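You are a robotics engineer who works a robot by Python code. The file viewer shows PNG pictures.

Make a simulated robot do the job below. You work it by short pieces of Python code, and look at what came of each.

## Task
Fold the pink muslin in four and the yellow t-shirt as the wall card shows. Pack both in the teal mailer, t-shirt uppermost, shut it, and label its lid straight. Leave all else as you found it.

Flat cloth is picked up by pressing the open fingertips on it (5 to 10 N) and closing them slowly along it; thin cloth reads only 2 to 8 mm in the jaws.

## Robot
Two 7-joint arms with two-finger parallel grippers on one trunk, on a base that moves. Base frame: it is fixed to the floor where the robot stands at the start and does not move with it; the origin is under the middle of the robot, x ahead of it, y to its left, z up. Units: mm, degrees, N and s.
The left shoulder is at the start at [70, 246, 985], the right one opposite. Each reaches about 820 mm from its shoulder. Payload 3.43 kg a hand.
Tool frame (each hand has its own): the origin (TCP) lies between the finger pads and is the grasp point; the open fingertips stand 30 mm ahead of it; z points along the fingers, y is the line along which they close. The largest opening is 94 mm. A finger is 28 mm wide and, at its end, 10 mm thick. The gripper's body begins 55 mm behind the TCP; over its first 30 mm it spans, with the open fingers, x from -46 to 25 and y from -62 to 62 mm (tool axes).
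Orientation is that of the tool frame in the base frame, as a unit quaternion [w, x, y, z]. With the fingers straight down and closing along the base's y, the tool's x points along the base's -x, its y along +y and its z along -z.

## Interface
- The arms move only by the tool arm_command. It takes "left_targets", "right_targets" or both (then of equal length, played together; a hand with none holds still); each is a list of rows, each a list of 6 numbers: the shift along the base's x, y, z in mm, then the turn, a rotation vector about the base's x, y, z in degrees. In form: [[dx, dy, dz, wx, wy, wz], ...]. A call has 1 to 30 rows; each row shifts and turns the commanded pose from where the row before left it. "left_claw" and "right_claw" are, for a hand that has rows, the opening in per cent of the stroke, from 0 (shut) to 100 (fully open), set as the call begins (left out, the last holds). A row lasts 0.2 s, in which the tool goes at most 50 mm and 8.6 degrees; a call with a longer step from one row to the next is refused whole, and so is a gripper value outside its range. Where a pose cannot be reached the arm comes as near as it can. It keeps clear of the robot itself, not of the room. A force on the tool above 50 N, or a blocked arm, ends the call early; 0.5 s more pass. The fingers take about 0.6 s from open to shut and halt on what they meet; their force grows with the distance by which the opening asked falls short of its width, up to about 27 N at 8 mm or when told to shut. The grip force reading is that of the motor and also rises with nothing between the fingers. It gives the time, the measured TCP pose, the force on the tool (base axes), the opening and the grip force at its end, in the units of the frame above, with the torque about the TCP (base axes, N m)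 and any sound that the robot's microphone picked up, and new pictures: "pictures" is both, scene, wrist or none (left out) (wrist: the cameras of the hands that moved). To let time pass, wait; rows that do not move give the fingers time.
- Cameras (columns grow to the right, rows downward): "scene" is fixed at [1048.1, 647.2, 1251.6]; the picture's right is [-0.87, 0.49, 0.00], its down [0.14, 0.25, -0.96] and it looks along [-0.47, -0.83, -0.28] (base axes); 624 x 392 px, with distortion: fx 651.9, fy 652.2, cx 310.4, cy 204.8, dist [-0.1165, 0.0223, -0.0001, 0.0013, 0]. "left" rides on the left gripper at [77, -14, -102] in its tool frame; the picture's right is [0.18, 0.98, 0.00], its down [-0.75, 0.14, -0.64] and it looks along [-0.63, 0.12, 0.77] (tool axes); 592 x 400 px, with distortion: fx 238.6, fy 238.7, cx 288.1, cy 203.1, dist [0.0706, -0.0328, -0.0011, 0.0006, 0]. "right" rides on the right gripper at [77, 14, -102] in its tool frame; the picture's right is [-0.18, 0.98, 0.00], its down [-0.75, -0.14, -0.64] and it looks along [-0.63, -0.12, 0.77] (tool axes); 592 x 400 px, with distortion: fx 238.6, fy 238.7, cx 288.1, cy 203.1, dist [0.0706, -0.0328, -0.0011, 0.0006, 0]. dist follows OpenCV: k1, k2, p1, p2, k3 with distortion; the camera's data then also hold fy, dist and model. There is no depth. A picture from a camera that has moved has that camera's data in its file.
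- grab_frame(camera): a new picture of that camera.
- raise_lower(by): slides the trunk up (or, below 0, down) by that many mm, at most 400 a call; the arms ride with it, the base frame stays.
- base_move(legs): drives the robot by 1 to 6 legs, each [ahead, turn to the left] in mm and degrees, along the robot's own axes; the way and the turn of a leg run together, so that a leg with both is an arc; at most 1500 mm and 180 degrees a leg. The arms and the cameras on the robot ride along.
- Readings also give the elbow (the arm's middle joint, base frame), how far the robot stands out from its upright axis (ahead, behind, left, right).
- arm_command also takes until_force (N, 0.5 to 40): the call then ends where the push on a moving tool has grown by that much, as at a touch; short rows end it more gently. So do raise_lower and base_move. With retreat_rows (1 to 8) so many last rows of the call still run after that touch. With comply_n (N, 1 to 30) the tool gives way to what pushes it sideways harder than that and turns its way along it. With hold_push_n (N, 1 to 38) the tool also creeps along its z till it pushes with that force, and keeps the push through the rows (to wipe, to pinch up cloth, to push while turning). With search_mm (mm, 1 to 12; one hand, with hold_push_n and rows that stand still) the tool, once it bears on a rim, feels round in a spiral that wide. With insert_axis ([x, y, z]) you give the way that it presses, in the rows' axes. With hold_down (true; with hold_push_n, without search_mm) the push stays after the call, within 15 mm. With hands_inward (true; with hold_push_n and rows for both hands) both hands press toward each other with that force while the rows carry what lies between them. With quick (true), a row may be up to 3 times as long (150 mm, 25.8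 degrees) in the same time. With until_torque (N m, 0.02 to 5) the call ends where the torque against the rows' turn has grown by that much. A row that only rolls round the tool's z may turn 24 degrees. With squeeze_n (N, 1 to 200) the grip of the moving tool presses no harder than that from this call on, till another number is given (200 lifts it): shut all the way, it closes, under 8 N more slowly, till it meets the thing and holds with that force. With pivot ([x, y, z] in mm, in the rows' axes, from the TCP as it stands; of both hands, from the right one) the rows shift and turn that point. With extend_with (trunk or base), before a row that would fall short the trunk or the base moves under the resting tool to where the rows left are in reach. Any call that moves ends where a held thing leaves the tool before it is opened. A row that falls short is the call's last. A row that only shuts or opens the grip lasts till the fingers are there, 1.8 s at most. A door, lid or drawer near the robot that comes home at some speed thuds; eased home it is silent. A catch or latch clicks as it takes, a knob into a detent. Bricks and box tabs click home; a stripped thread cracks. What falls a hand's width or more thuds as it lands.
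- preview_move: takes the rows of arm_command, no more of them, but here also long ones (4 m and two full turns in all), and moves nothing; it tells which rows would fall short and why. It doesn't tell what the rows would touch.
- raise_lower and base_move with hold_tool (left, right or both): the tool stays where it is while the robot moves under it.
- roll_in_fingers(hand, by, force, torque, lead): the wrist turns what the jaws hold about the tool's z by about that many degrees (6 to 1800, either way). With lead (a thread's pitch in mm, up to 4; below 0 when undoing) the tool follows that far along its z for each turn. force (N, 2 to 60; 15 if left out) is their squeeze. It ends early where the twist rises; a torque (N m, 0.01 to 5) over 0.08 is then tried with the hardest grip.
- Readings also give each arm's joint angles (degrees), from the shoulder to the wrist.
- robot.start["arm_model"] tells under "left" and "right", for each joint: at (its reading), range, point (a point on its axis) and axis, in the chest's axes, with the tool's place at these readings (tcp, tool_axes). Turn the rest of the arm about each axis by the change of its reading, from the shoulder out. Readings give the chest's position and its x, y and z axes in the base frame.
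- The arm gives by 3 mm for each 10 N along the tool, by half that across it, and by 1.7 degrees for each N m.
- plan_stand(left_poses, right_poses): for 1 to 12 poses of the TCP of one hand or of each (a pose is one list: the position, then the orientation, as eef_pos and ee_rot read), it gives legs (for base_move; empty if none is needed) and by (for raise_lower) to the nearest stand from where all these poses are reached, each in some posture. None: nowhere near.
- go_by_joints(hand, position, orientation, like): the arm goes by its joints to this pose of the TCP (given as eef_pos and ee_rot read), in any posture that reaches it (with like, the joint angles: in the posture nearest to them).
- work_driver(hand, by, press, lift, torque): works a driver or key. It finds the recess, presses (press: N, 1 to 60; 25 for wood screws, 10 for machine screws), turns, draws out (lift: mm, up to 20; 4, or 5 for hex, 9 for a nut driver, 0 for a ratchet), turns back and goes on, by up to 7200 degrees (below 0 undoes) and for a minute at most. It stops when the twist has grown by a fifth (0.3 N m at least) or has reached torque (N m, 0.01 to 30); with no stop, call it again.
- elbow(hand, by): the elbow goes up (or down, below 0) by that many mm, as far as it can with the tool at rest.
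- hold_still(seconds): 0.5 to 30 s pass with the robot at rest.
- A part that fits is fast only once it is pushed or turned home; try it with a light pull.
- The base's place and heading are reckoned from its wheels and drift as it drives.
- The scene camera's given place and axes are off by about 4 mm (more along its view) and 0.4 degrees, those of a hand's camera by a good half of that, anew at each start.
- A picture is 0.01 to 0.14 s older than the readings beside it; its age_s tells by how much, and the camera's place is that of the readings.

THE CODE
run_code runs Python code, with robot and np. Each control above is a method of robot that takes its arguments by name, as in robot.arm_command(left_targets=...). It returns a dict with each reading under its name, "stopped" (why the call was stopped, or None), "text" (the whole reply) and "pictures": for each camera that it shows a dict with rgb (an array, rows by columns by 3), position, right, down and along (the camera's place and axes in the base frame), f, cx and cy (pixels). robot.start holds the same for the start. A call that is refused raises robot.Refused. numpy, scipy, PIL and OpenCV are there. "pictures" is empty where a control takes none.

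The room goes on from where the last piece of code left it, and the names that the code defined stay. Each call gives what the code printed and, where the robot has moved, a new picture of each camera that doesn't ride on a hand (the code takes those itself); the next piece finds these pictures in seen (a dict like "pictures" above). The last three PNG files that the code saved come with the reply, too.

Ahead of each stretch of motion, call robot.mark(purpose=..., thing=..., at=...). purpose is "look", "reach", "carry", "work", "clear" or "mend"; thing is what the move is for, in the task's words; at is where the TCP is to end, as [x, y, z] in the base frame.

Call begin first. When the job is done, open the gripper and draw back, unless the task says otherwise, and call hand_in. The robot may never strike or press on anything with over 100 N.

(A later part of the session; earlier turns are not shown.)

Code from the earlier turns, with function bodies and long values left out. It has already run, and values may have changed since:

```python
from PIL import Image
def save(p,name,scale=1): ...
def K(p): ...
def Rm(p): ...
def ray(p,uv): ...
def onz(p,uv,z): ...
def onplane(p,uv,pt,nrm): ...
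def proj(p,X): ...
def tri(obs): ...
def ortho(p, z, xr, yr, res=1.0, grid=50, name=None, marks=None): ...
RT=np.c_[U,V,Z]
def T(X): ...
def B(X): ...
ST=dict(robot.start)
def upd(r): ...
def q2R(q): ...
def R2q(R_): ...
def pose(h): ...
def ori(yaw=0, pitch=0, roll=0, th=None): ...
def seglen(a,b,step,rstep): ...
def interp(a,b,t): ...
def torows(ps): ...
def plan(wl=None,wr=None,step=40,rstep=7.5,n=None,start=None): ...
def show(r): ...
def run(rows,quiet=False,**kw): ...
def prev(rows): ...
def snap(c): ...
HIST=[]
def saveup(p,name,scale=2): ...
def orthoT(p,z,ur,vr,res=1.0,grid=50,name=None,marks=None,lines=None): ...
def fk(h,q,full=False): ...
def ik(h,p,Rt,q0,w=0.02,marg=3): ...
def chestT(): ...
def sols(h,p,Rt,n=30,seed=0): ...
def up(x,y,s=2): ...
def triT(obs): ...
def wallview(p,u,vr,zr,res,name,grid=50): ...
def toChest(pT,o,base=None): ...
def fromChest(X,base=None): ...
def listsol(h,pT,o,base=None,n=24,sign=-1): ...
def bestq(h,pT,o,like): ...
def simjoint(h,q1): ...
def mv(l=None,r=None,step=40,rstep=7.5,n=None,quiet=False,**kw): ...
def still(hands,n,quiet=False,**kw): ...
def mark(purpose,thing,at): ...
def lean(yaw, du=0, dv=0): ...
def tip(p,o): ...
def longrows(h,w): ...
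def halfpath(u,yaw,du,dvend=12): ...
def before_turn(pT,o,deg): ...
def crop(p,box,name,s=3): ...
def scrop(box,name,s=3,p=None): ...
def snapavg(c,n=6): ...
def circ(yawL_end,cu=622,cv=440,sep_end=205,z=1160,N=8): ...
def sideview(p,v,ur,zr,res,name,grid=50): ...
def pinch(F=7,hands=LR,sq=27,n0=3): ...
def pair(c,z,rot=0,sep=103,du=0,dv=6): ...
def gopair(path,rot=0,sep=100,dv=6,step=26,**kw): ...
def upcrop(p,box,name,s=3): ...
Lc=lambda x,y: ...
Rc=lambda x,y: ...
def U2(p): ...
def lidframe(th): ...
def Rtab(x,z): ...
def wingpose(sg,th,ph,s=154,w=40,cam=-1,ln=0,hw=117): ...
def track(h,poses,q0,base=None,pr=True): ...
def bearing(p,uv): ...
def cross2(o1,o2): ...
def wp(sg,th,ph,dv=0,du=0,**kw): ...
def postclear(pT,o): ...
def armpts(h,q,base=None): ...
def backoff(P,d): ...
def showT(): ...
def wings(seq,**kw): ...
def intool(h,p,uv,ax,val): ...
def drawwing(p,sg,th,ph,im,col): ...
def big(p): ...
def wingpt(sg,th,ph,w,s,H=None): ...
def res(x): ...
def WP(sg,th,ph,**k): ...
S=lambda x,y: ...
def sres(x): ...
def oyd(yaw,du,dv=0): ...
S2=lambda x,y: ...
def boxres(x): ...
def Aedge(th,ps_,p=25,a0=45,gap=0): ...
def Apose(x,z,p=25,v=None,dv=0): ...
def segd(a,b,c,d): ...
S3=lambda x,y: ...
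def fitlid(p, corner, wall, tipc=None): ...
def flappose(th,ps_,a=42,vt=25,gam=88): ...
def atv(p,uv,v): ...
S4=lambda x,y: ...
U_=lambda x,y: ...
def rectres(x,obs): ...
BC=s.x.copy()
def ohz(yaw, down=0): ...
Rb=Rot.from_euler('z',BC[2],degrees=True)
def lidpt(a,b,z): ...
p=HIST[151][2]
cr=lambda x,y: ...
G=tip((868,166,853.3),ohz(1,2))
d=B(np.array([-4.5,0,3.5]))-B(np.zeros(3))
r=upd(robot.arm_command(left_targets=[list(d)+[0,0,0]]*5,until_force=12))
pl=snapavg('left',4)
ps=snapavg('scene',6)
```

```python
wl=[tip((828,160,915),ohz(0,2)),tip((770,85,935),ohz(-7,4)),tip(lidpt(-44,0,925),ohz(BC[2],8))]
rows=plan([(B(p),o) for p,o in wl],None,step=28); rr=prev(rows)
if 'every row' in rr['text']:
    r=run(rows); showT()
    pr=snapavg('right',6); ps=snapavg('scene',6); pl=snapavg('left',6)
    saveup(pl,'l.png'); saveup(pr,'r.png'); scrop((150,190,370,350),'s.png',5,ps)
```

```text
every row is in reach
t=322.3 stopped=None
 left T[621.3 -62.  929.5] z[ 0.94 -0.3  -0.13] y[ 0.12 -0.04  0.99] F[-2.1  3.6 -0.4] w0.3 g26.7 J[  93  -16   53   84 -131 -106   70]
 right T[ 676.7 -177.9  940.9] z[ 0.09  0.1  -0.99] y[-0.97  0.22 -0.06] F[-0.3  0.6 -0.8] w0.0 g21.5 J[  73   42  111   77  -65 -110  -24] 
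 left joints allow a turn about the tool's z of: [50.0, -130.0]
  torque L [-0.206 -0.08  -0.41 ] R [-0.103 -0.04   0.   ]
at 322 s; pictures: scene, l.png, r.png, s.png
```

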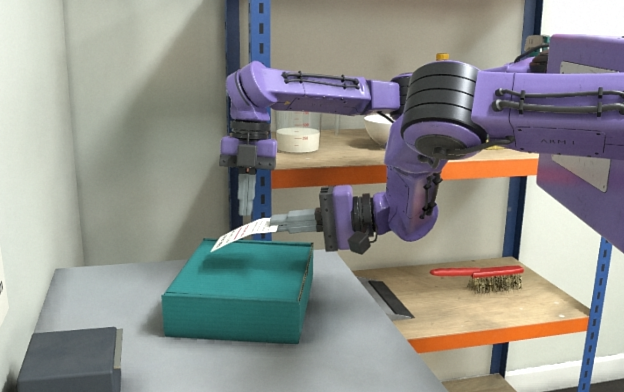

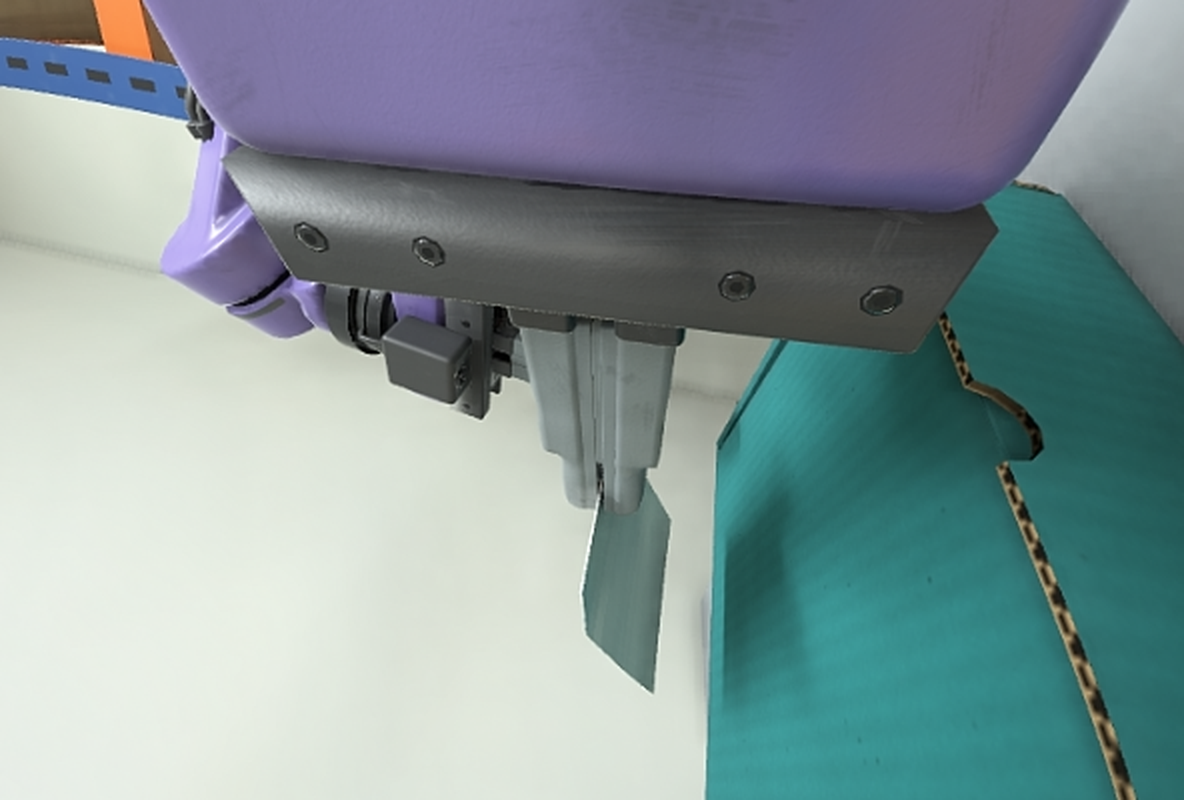

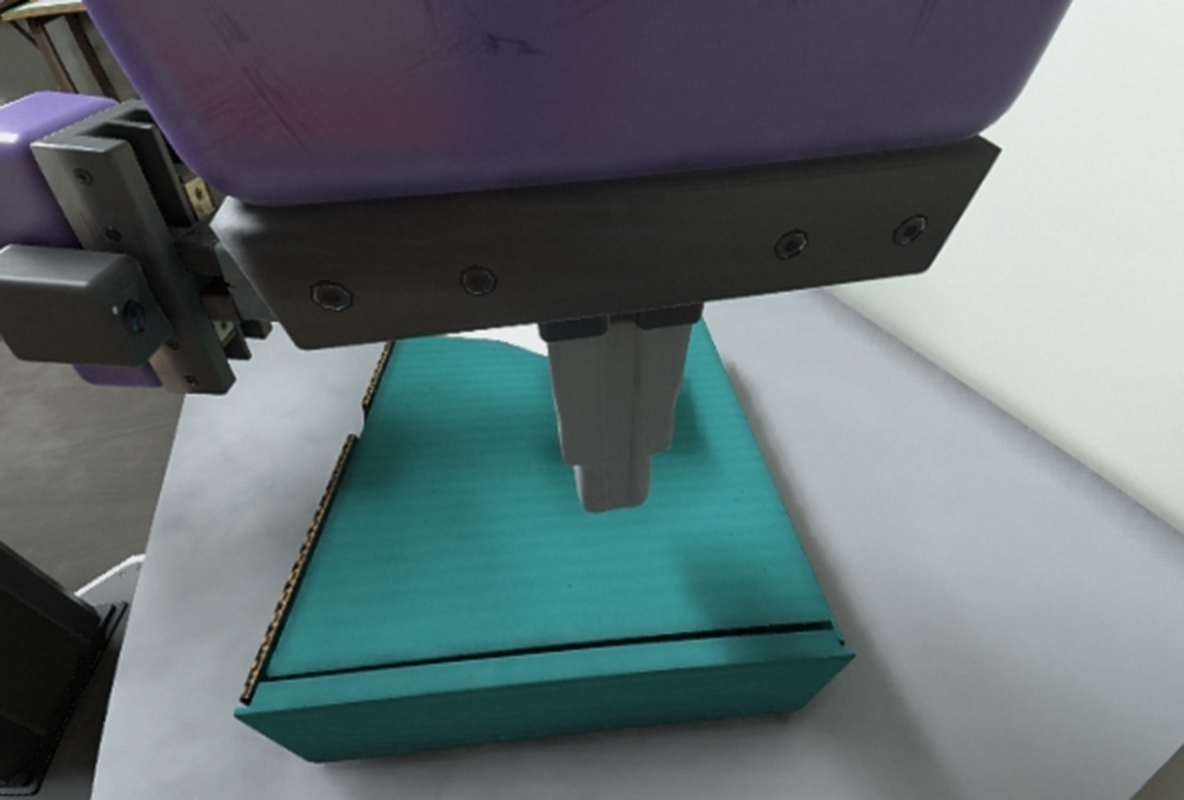

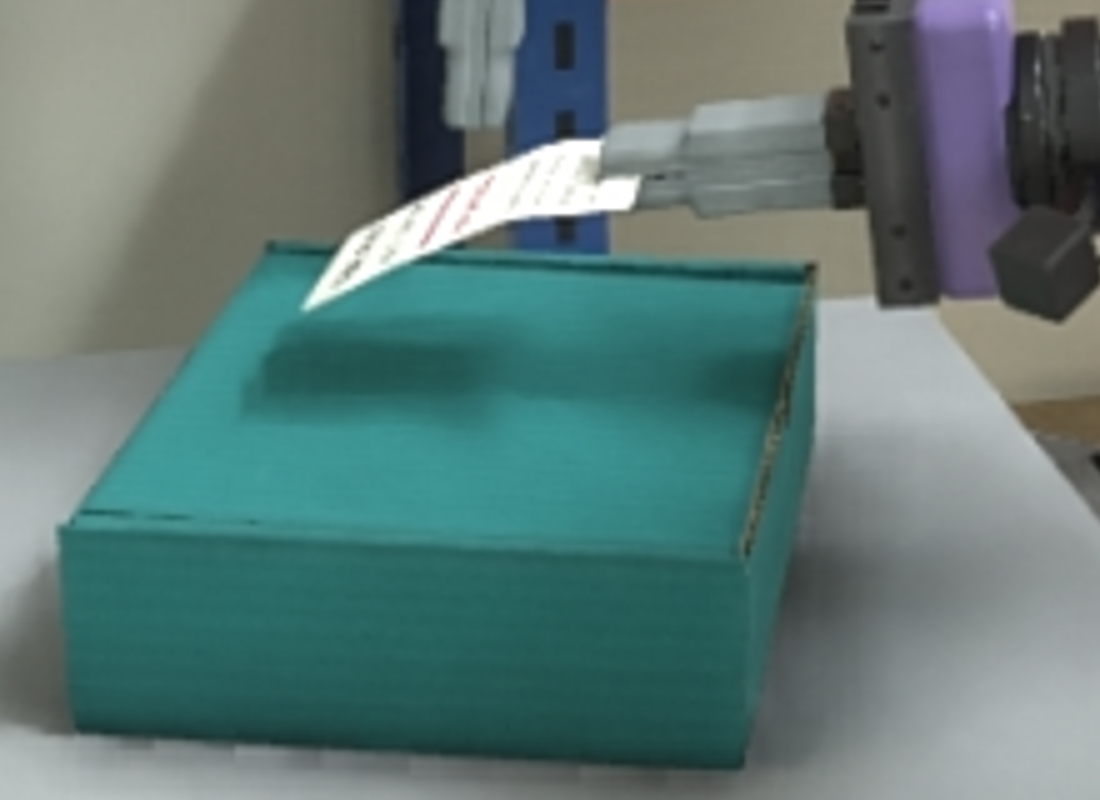

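```python
S5=lambda x,y:(150+x/5-0.5,190+y/5-0.5)
def ang(a,b): d=b-a; return np.degrees(np.arctan2(d[1],d[0]))
bl,br,fl,fr=[T(onz(ps,S5(*uv),852.5)) for uv in[(59,526),(268,243),(748,562),(817,265)]]
print('box',bl.round(),br.round(),fl.round(),fr.round(),ang(fl,bl).round(1),ang(fr,br).round(1),(ang(bl,br)+90).round(1),(ang(fl,fr)+90).round(1),'centre',((bl+br+fl+fr)/4).round(1))
off=(bl+br+fl+fr)/4-np.array([BC[0],BC[1],849])
ps_=dict(ps); ps_['position']=np.array(ps['position'])-(B(off)-B(np.zeros(3)))
FL,e=triT([(pl,up(653,692)),(ps_,S5(303,311))]); FR,e2=triT([(pl,up(671,520)),(ps_,S5(354,232))]); print(FL.round(1),e,FR.round(1),e2,(ang(FL,FR)+90).round(1))
NL=T(onz(ps_,S5(634,209),926.5)); print(NL.round(1),ang(NL,FL).round(1))
for X in(FL,FR,NL): print(Rb.inv().apply(X-[BC[0],BC[1],0]).round(1))
a=orthoT(pr,848,(560,850),(-250,60),0.4,20); Image.fromarray(a).save('a.png')
```

```text
box [838.   1. 852.] [ 757. -241.  852.] [644.  71. 852.] [ 564. -171.  852.] -19.9 -20.0 -18.6 -18.2 centre [700.8 -85.1 852.5]
[748.9 -60.4 887.3] [0.4, 0.4] [ 725.5 -130.1  887.6] [1.0, 1.0] -18.6
[649.  -22.3 926.5] -20.9
[ 47.6  39.7 887.3]
[ 46.2 -33.8 887.6]
[-59.1  46.1 926.5]
at 322 s; pictures: a.png
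```

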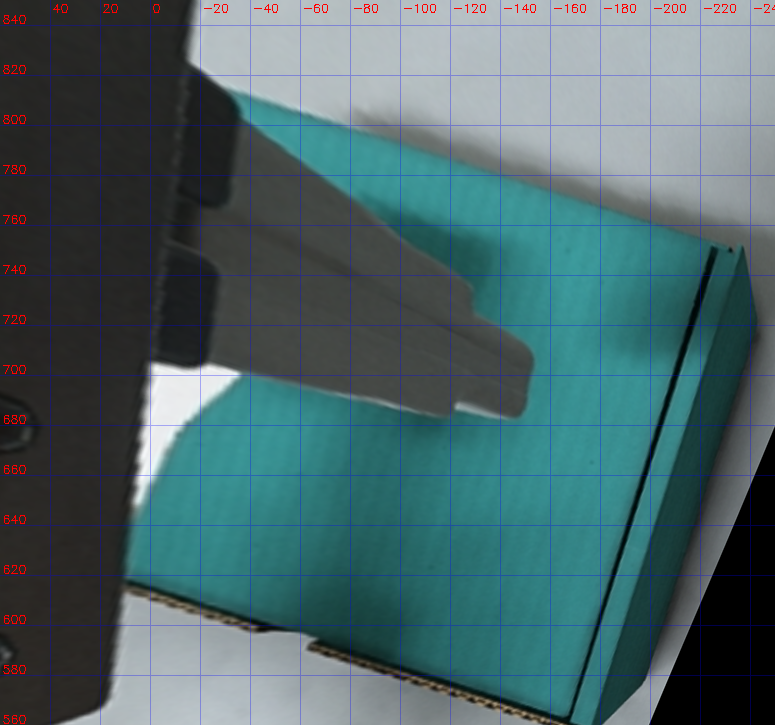

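```python
ya=BC[2]+0.3
wl=[tip(lidpt(-37,-2,900),ohz(ya,8)),tip(lidpt(-35,-2,887),ohz(ya,8)),tip(lidpt(-39,-2,876),ohz(ya,14)),tip(lidpt(-41.5,-2,868),ohz(ya,22)),tip(lidpt(-41.5,-2,862.5),ohz(ya,29))]
rows=plan([(B(p),o) for p,o in wl],None,step=10,rstep=4.5); rr=prev(rows)
if 'every row' in rr['text']:
    r=run(rows); showT()
    pr=snapavg('right',6); ps=snapavg('scene',6); pl=snapavg('left',6)
    saveup(pl,'l.png'); scrop((150,190,370,350),'s.png',5,ps)
    orthoT(pr,849,(560,850),(-250,60),0.4,20,'a.png',lines=[[lidpt(a,b,0) for a,b in[(-57,-38),(57,-38),(57,38),(-57,38),(-57,-38)]]]);
```

```text
every row is in reach
t=324.7 stopped=None
 left T[626.2 -65.7 877. ] z[ 0.83 -0.26 -0.49] y[ 0.47 -0.14  0.87] F[-2.5  1.9  0.3] w0.3 g27.3 J[  90  -13   59   80 -123  -88   52]
 right T[ 676.6 -178.   940.9] z[ 0.09  0.1  -0.99] y[-0.97  0.22 -0.06] F[-0.2  1.  -1.3] w0.0 g21.0 J[  74   42  111   77  -64 -110  -23] 
 left joints allow a turn about the tool's z of: [100.0, -150.0]
  torque L [-0.155 -0.149 -0.17 ] R [-0.113 -0.043  0.02 ]
at 325 s; pictures: scene, l.png, s.png, a.png
```

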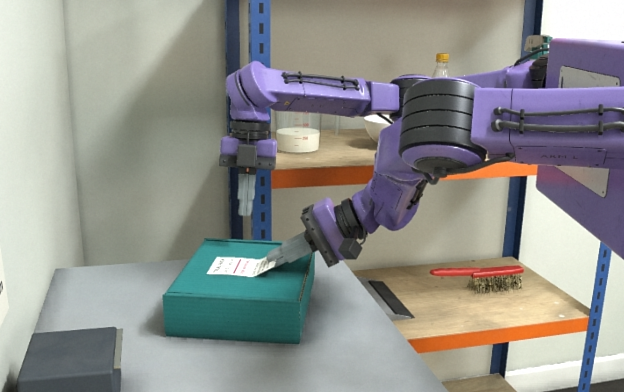

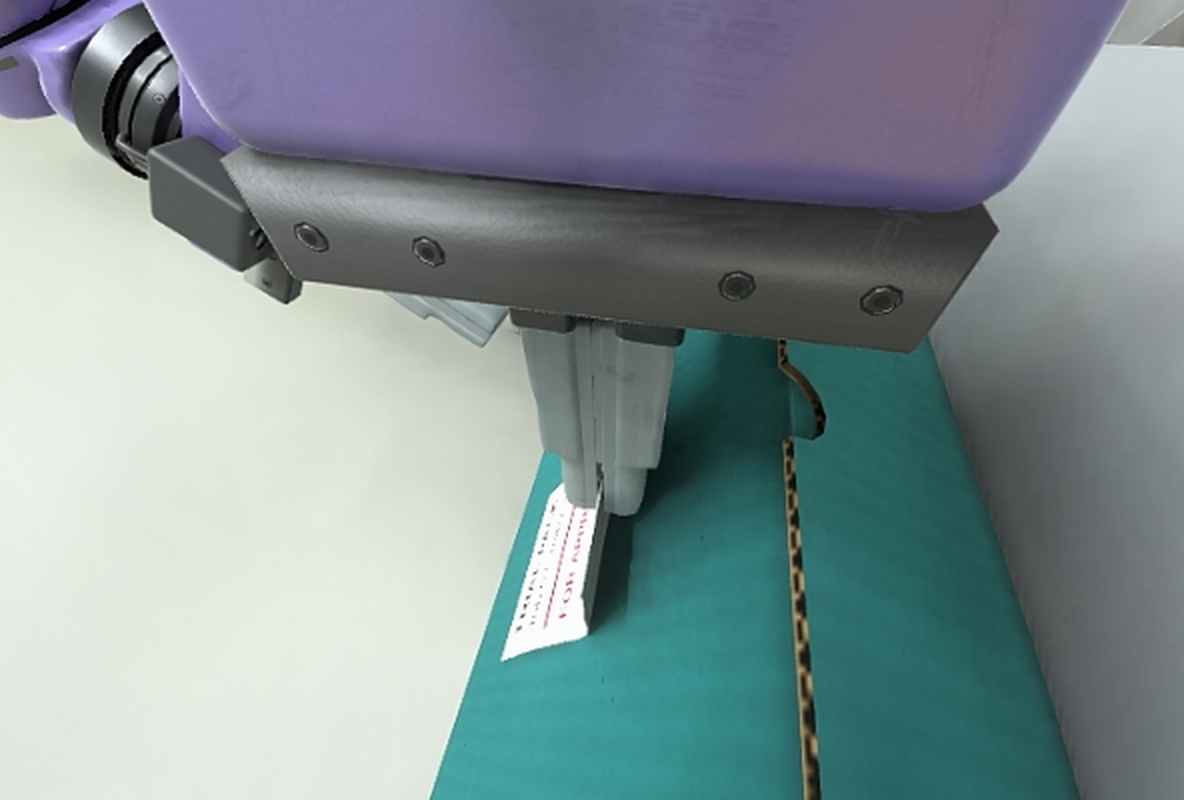

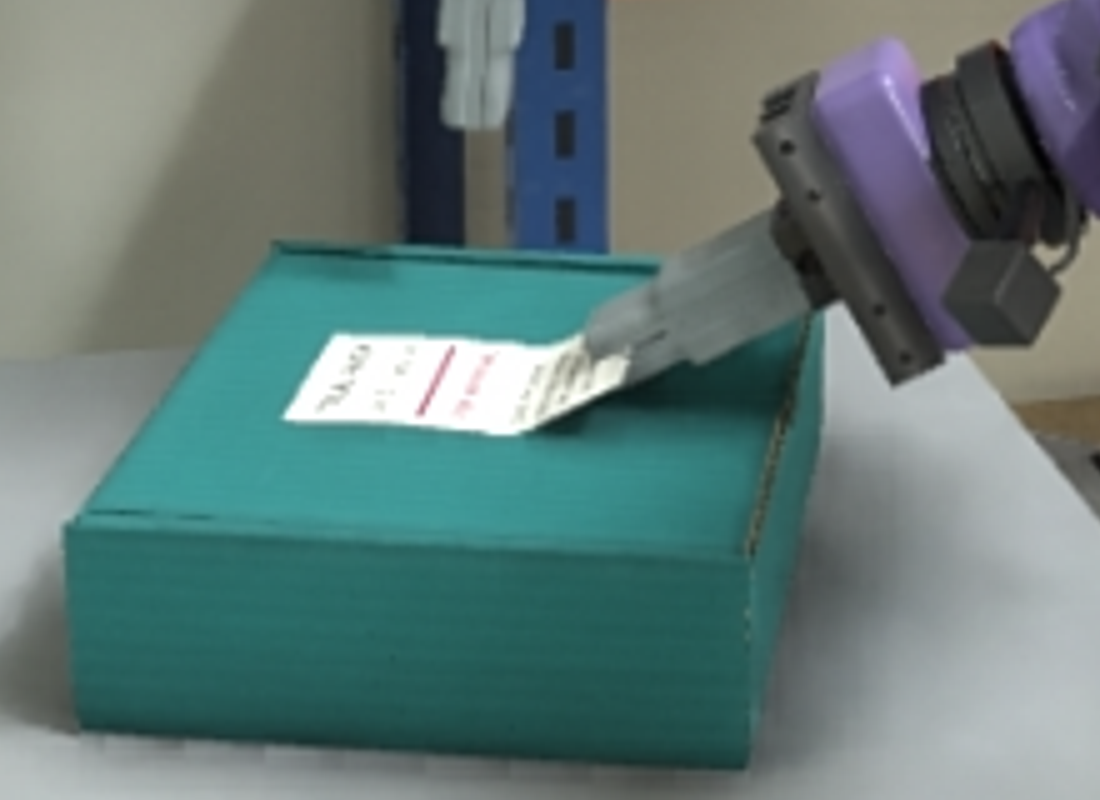

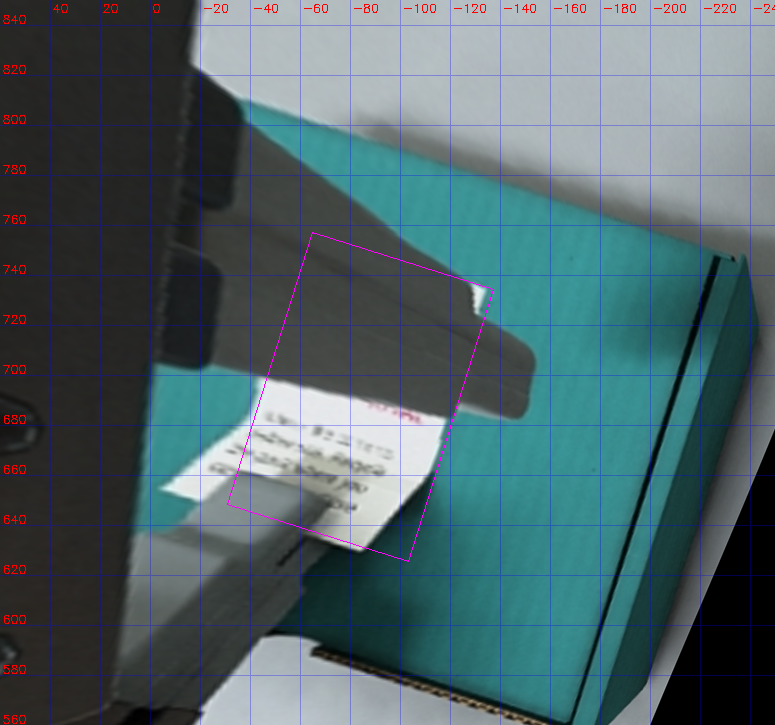

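```python
ps=snapavg('scene',4); pl=snapavg('left',4); pr=snapavg('right',4)
scrop((150,190,370,350),'s.png',5,ps)
saveup(pl,'l.png'); saveup(pr,'r.png')
```

```text
at 325 s; pictures: s.png, l.png, r.png
```

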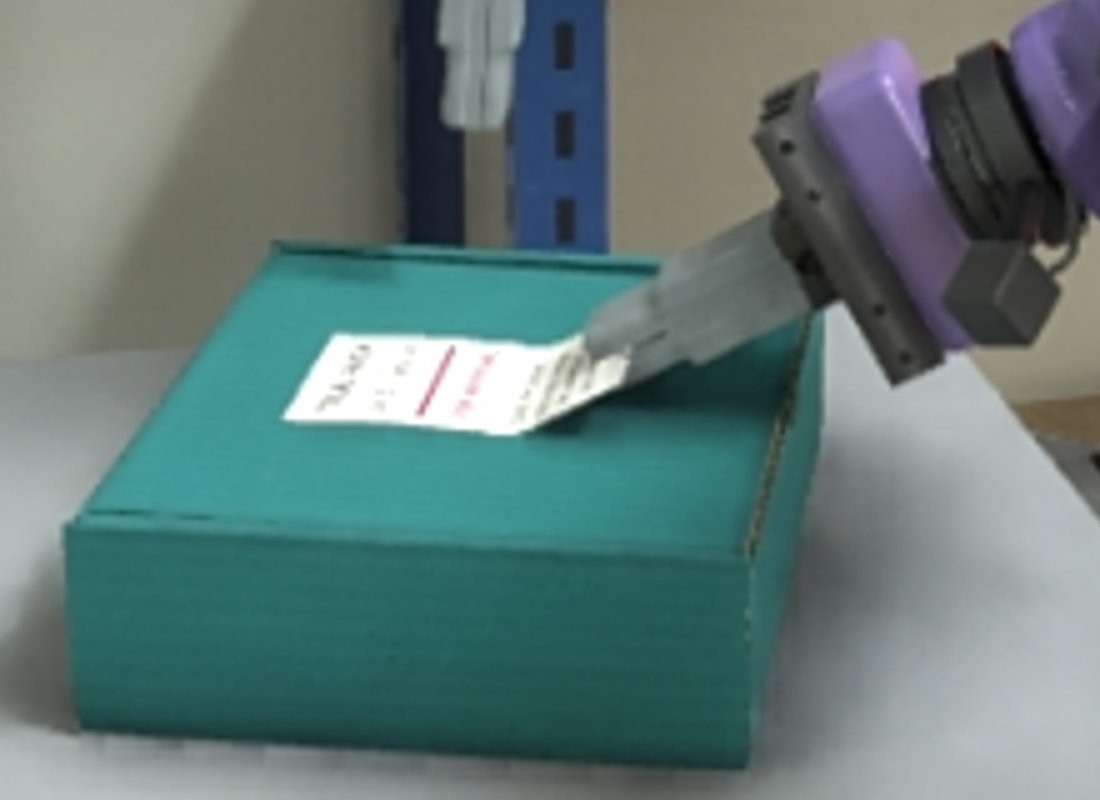

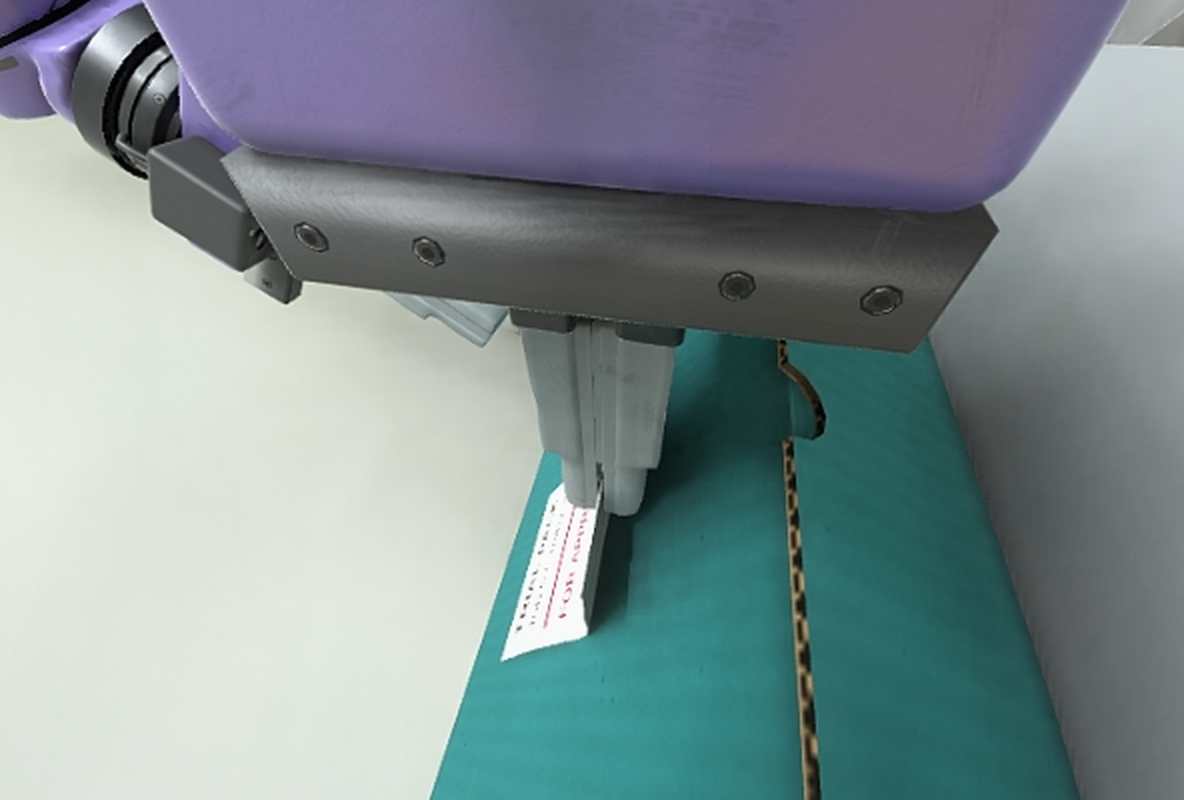

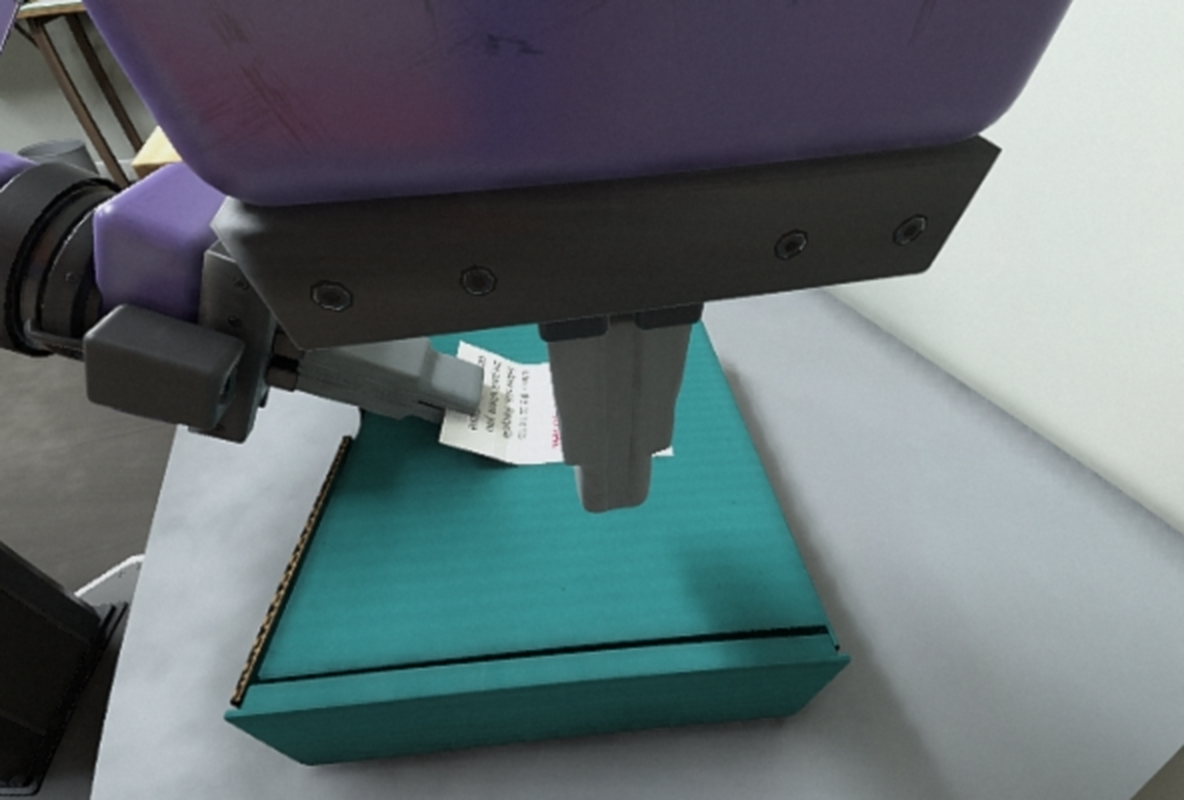

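```python
print(BC, Rb.as_euler('zyx',degrees=True))
rect=[lidpt(a,b,849) for a,b in((-57,-38),(57,-38),(57,38),(-57,38),(-57,-38))]
off=np.array([9.5,-1.4,3.5])
im1=orthoT(ps,849+3.5,(540,860),(-240,80),0.4,50,None,lines=[[r+off for r in rect]])
im2=orthoT(pr,849,(540,860),(-240,80),0.4,50,None,lines=[rect])
Image.fromarray(np.hstack([im1,im2])).save('o.png')
oP=lean(72.5,0,0)
w=[tip(lidpt(19,-35,895),lean(74,2,2)),tip(lidpt(19,0,866),oP),tip(lidpt(19,0,858),oP)]
print([postclear(p,o) for p,o in w])
rows=plan(None,[(B(p),o) for p,o in w],30,6)
prev(rows); print(len(rows['right_targets']))
show(ST) if 'text' in ST else None
```

```text
[691.53564089 -83.97301974 -17.47298894] [-17.47298894   0.          -0.        ]
[np.float64(132.3390451458528), np.float64(174.07259272315), np.float64(174.07259272315)]
every row is in reach
4
t=324.7 stopped=None
 left T[626.2 -65.7 877. ] z[ 0.83 -0.26 -0.49] y[ 0.47 -0.14  0.87] F[-2.5  1.9  0.3] w0.3 g27.3 J[  90  -13   59   80 -123  -88   52]
 right T[ 676.6 -178.   940.9] z[ 0.09  0.1  -0.99] y[-0.97  0.22 -0.06] F[-0.2  1.  -1.3] w0.0 g21.0 J[  74   42  111   77  -64 -110  -23] 
 left joints allow a turn about the tool's z of: [100.0, -150.0]
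at 325 s; pictures: scene, o.png
```

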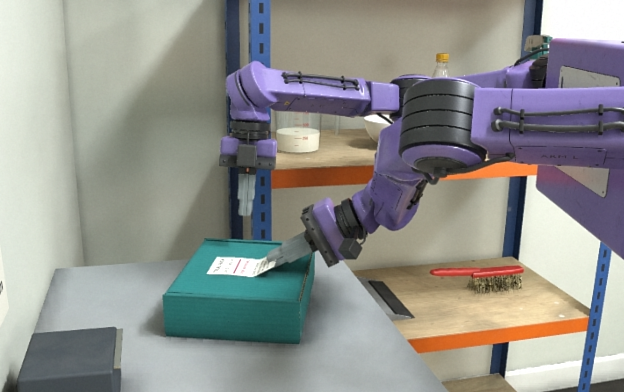

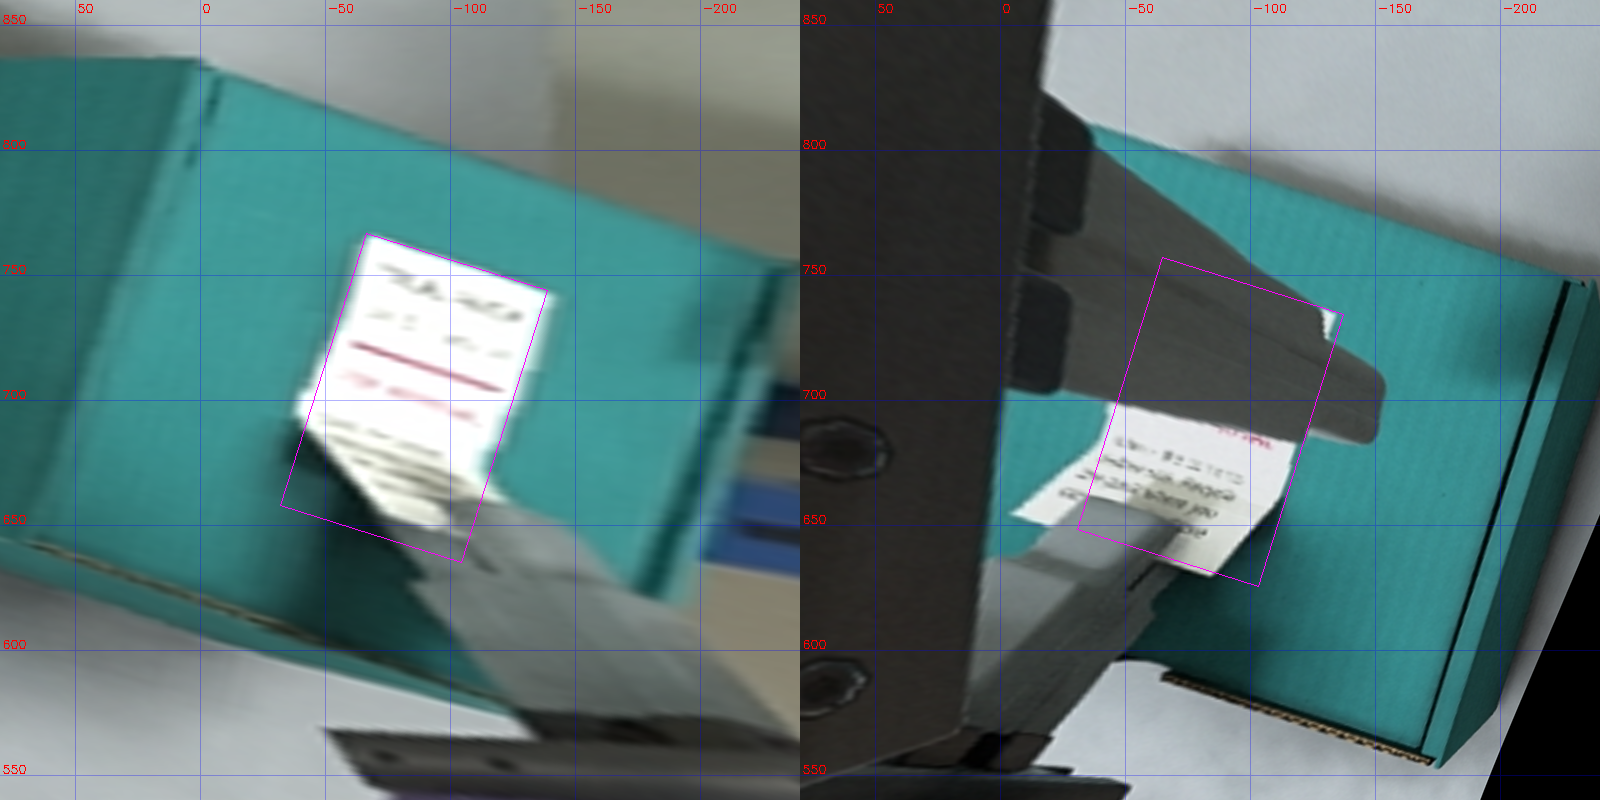

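```python
mark('work','label on the mailer lid',tip(lidpt(20,0,848),oP)[0])
w=[tip(lidpt(20,-35,893),lean(74,2,2)),tip(lidpt(20,-4,868),oP),tip(lidpt(20,0,857),oP)]
r=mv(r=w,step=26,rstep=6,right_claw=30)
r=mv(r=[tip(lidpt(20,0,841),oP)],step=2,until_force=6)
r=still(['right'],2); showT()
ps=snapavg('scene',3); pl=snapavg('left',3); pr=snapavg('right',3)
scrop((150,190,370,350),'s.png',5,ps)
saveup(pl,'l.png'); saveup(pr,'r.png')
```

```text
t=326.3 stopped=None
 left T[626.3 -65.7 877.1] z[ 0.83 -0.26 -0.49] y[ 0.47 -0.14  0.87] F[-1.9  1.9  0.8] w0.3 g27.5 J[  90  -13   59   80 -123  -88   52]
 right T[710.6 -90.2 886.5] z[-0. -0. -1.] y[-0.95  0.3   0.  ] F[-0.4  0.8 -0.7] w28.1 g0.0 J[  75   24  104   63  -70 -110  -12] 
 right joints allow a turn about the tool's z of: [190.0, -160.0]
t=328.3 stopped=stopped in row 7 (right hand): the force on the tool changed by as much as was asked; the commanded pose now lies on the row's line, as far along as the tool got
 left T[626.4 -65.7 877.4] z[ 0.83 -0.26 -0.49] y[ 0.47 -0.14  0.87] F[-1.7  0.5 -0.2] w0.3 g27.1 J[  90  -13   59   80 -123  -88   52]
 right T[710.9 -89.9 880. ] z[ 0.  0. -1.] y[-0.95  0.3   0.  ] F[-0.3  1.5  0.6] w28.1 g0.1 J[  75   23  103   63  -71 -108  -13] 
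 right joints allow a turn about the tool's z of: [190.0, -160.0] | stopped in row 7 (right hand): the force on the tool changed by as much as was asked; the commanded pose now lies on the row's line, as far along as the tool got
t=328.8 stopped=None
 left T[626.4 -65.6 877.2] z[ 0.83 -0.26 -0.49] y[ 0.47 -0.14  0.87] F[-1.5  1.1  0.2] w0.3 g27.1 J[  90  -13   59   80 -123  -88   52]
 right T[710.9 -89.9 880. ] z[ 0.  0. -1.] y[-0.95  0.3   0.  ] F[-0.6  1.2  0.3] w28.1 g0.0 J[  75   23  103   63  -71 -108  -13] 
 right joints allow a turn about the tool's z of: [190.0, -160.0]
  torque L [-0.141 -0.124 -0.12 ] R [-0.139 -0.061  0.01 ]
at 329 s; pictures: scene, s.png, l.png, r.png
```

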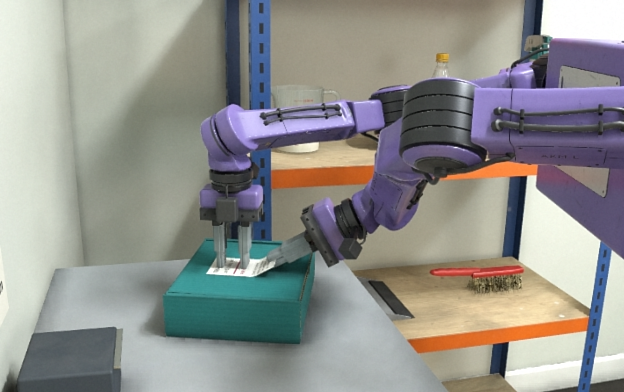

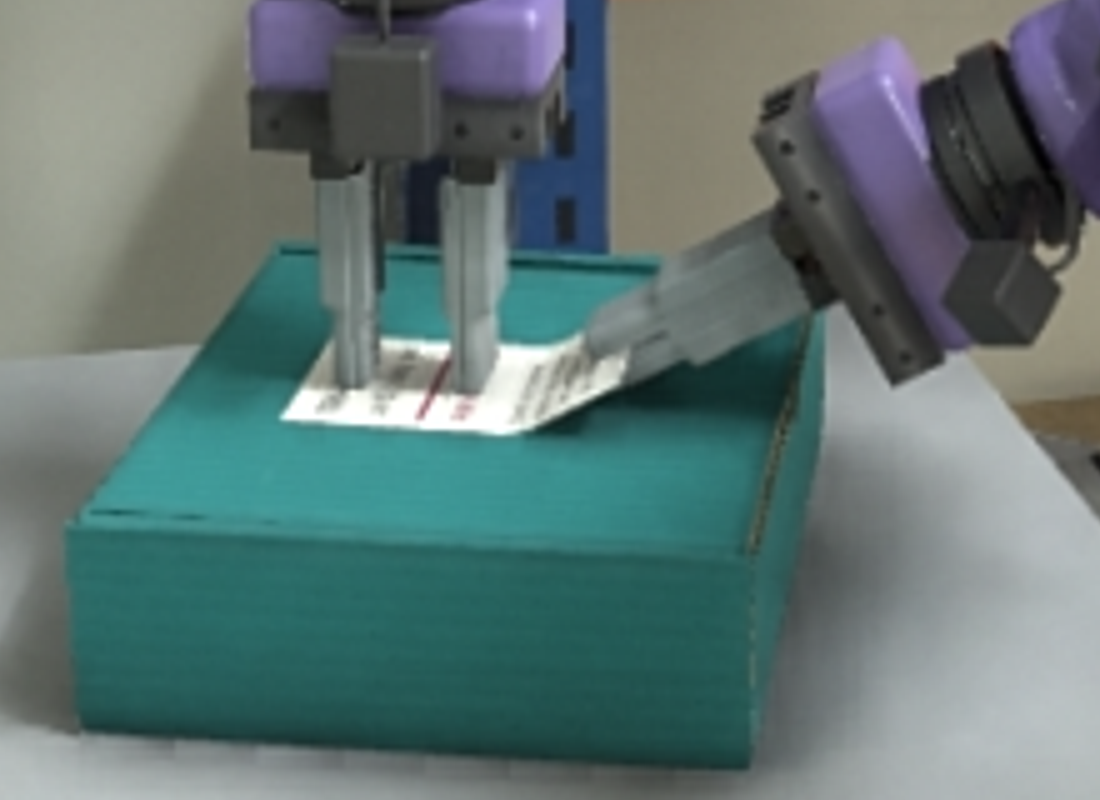

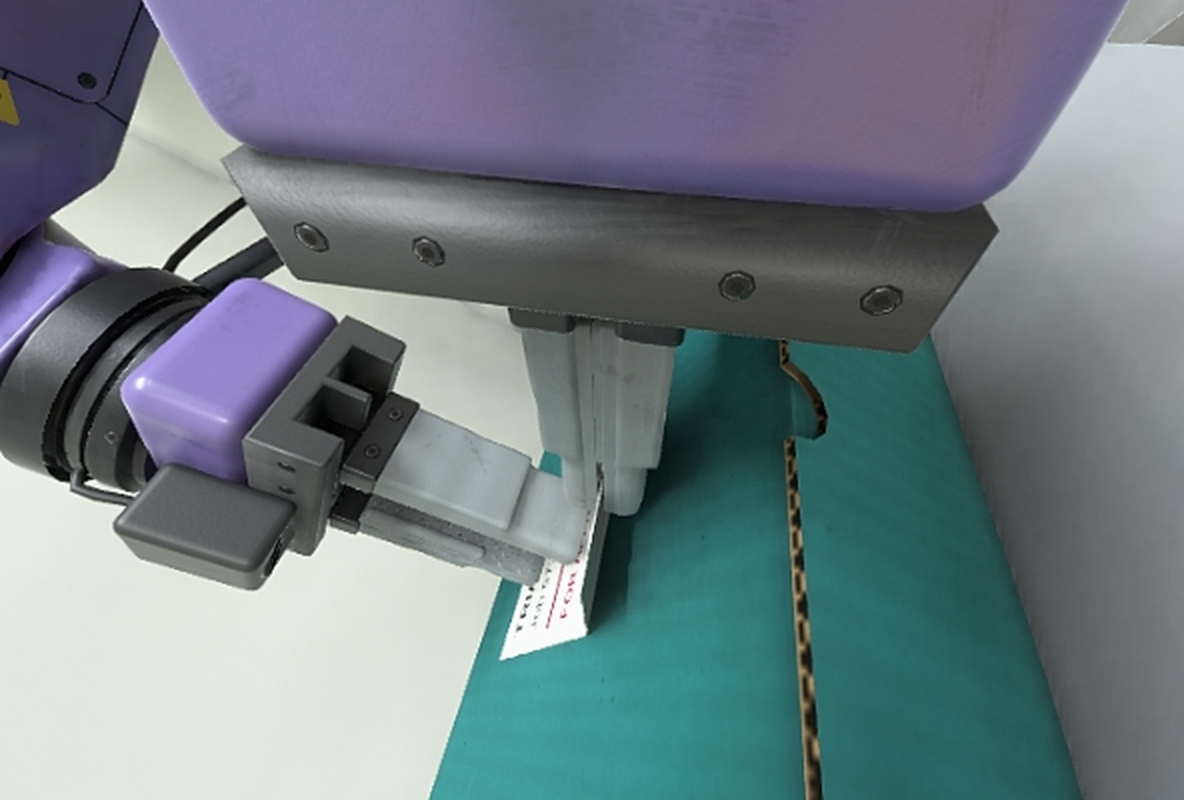

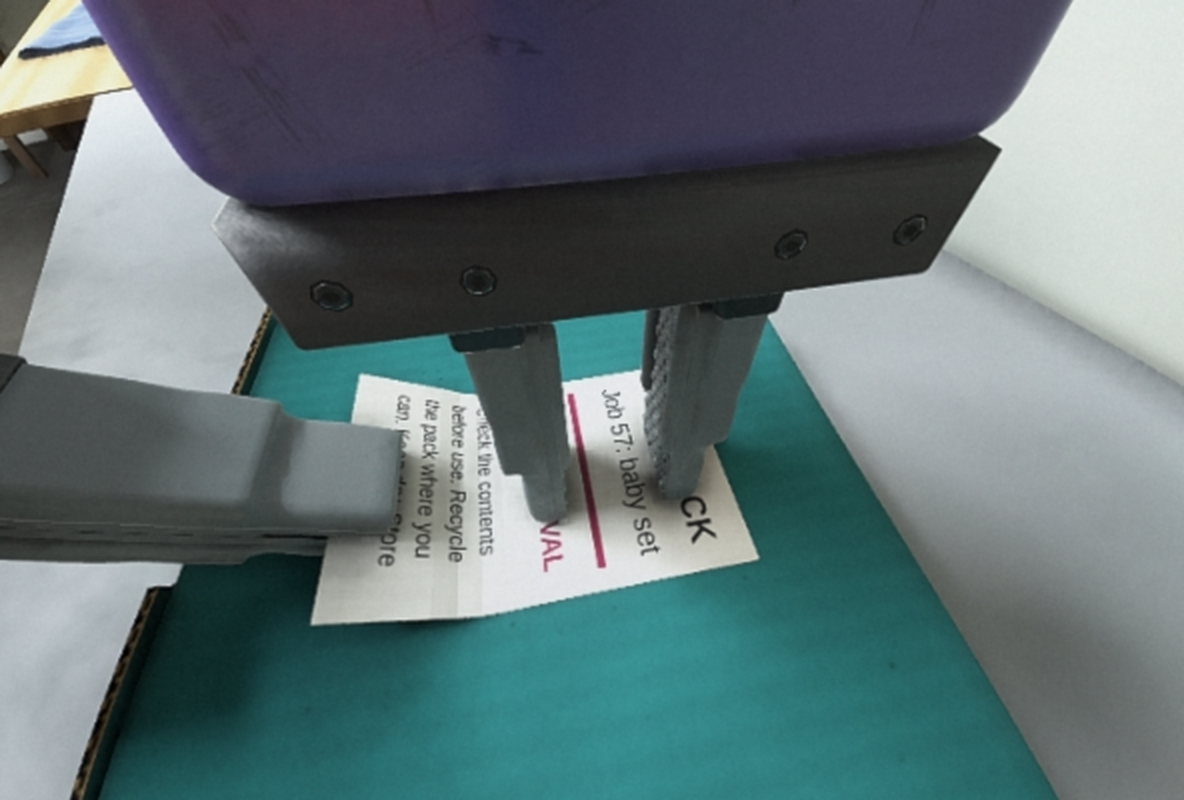

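```python
r=still(['right'],5,hold_push_n=8,hold_down=True); showT()
pL,oL=pose('left'); pL=T(pL); ML=RT.T@oL.as_matrix(); zL=ML[:,2]; yL=ML[:,1]
mark('clear','label',pL+2.5*yL-22*zL)
r=mv(l=[(pL+2.5*yL,oL)],n=3,left_claw=8)
r=mv(l=[(pL+2.5*yL-22*zL+np.array([0,0,-3.]),oL)],step=7)
ps=snapavg('scene',3); pl=snapavg('left',3); pr=snapavg('right',3)
scrop((150,190,370,350),'s.png',5,ps)
saveup(pl,'l.png'); saveup(pr,'r.png')
```

```text
t=329.9 stopped=None
 left T[626.5 -65.5 876.6] z[ 0.83 -0.26 -0.49] y[ 0.47 -0.14  0.87] F[-0.   1.2 -3.3] w0.3 g26.9 J[  90  -13   59   80 -123  -88   52]
 right T[710.9 -89.8 879.7] z[ 0. -0. -1.] y[-0.95  0.3  -0.  ] F[-2.7  0.6  8.2] w27.5 g0.1 J[  75   23  103   63  -71 -108  -13] 
 right joints allow a turn about the tool's z of: [190.0, -160.0]
  torque L [-0.085  0.007 -0.12 ] R [-0.202 -0.131  0.01 ]
t=332.4 stopped=None
 left T[627.8 -66.1 879.2] z[ 0.83 -0.26 -0.49] y[ 0.47 -0.14  0.87] F[-2.1  1.5  0.2] w6.5 g0.0 J[  91  -13   59   80 -123  -88   51]
 right T[710.7 -89.6 879.7] z[ 0. -0. -1.] y[-0.95  0.3  -0.  ] F[-1.6  0.6  7.3] w27.9 g0.1 J[  75   23  103   63  -71 -108  -13] 
 left joints allow a turn about the tool's z of: [90.0, -150.0]
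t=333.5 stopped=None
 left T[609.8 -60.1 886.4] z[ 0.83 -0.26 -0.49] y[ 0.47 -0.14  0.87] F[-1.9  1.4  0.3] w6.5 g0.0 J[  92  -13   60   84 -121  -91   54]
 right T[710.7 -89.6 879.7] z[ 0.01 -0.   -1.  ] y[-0.95  0.3  -0.01] F[-2.1  0.3  7.9] w27.9 g0.0 J[  75   23  102   63  -71 -108  -13] 
 left joints allow a turn about the tool's z of: [100.0, -150.0]
at 334 s; pictures: scene, s.png, l.png, r.png
```

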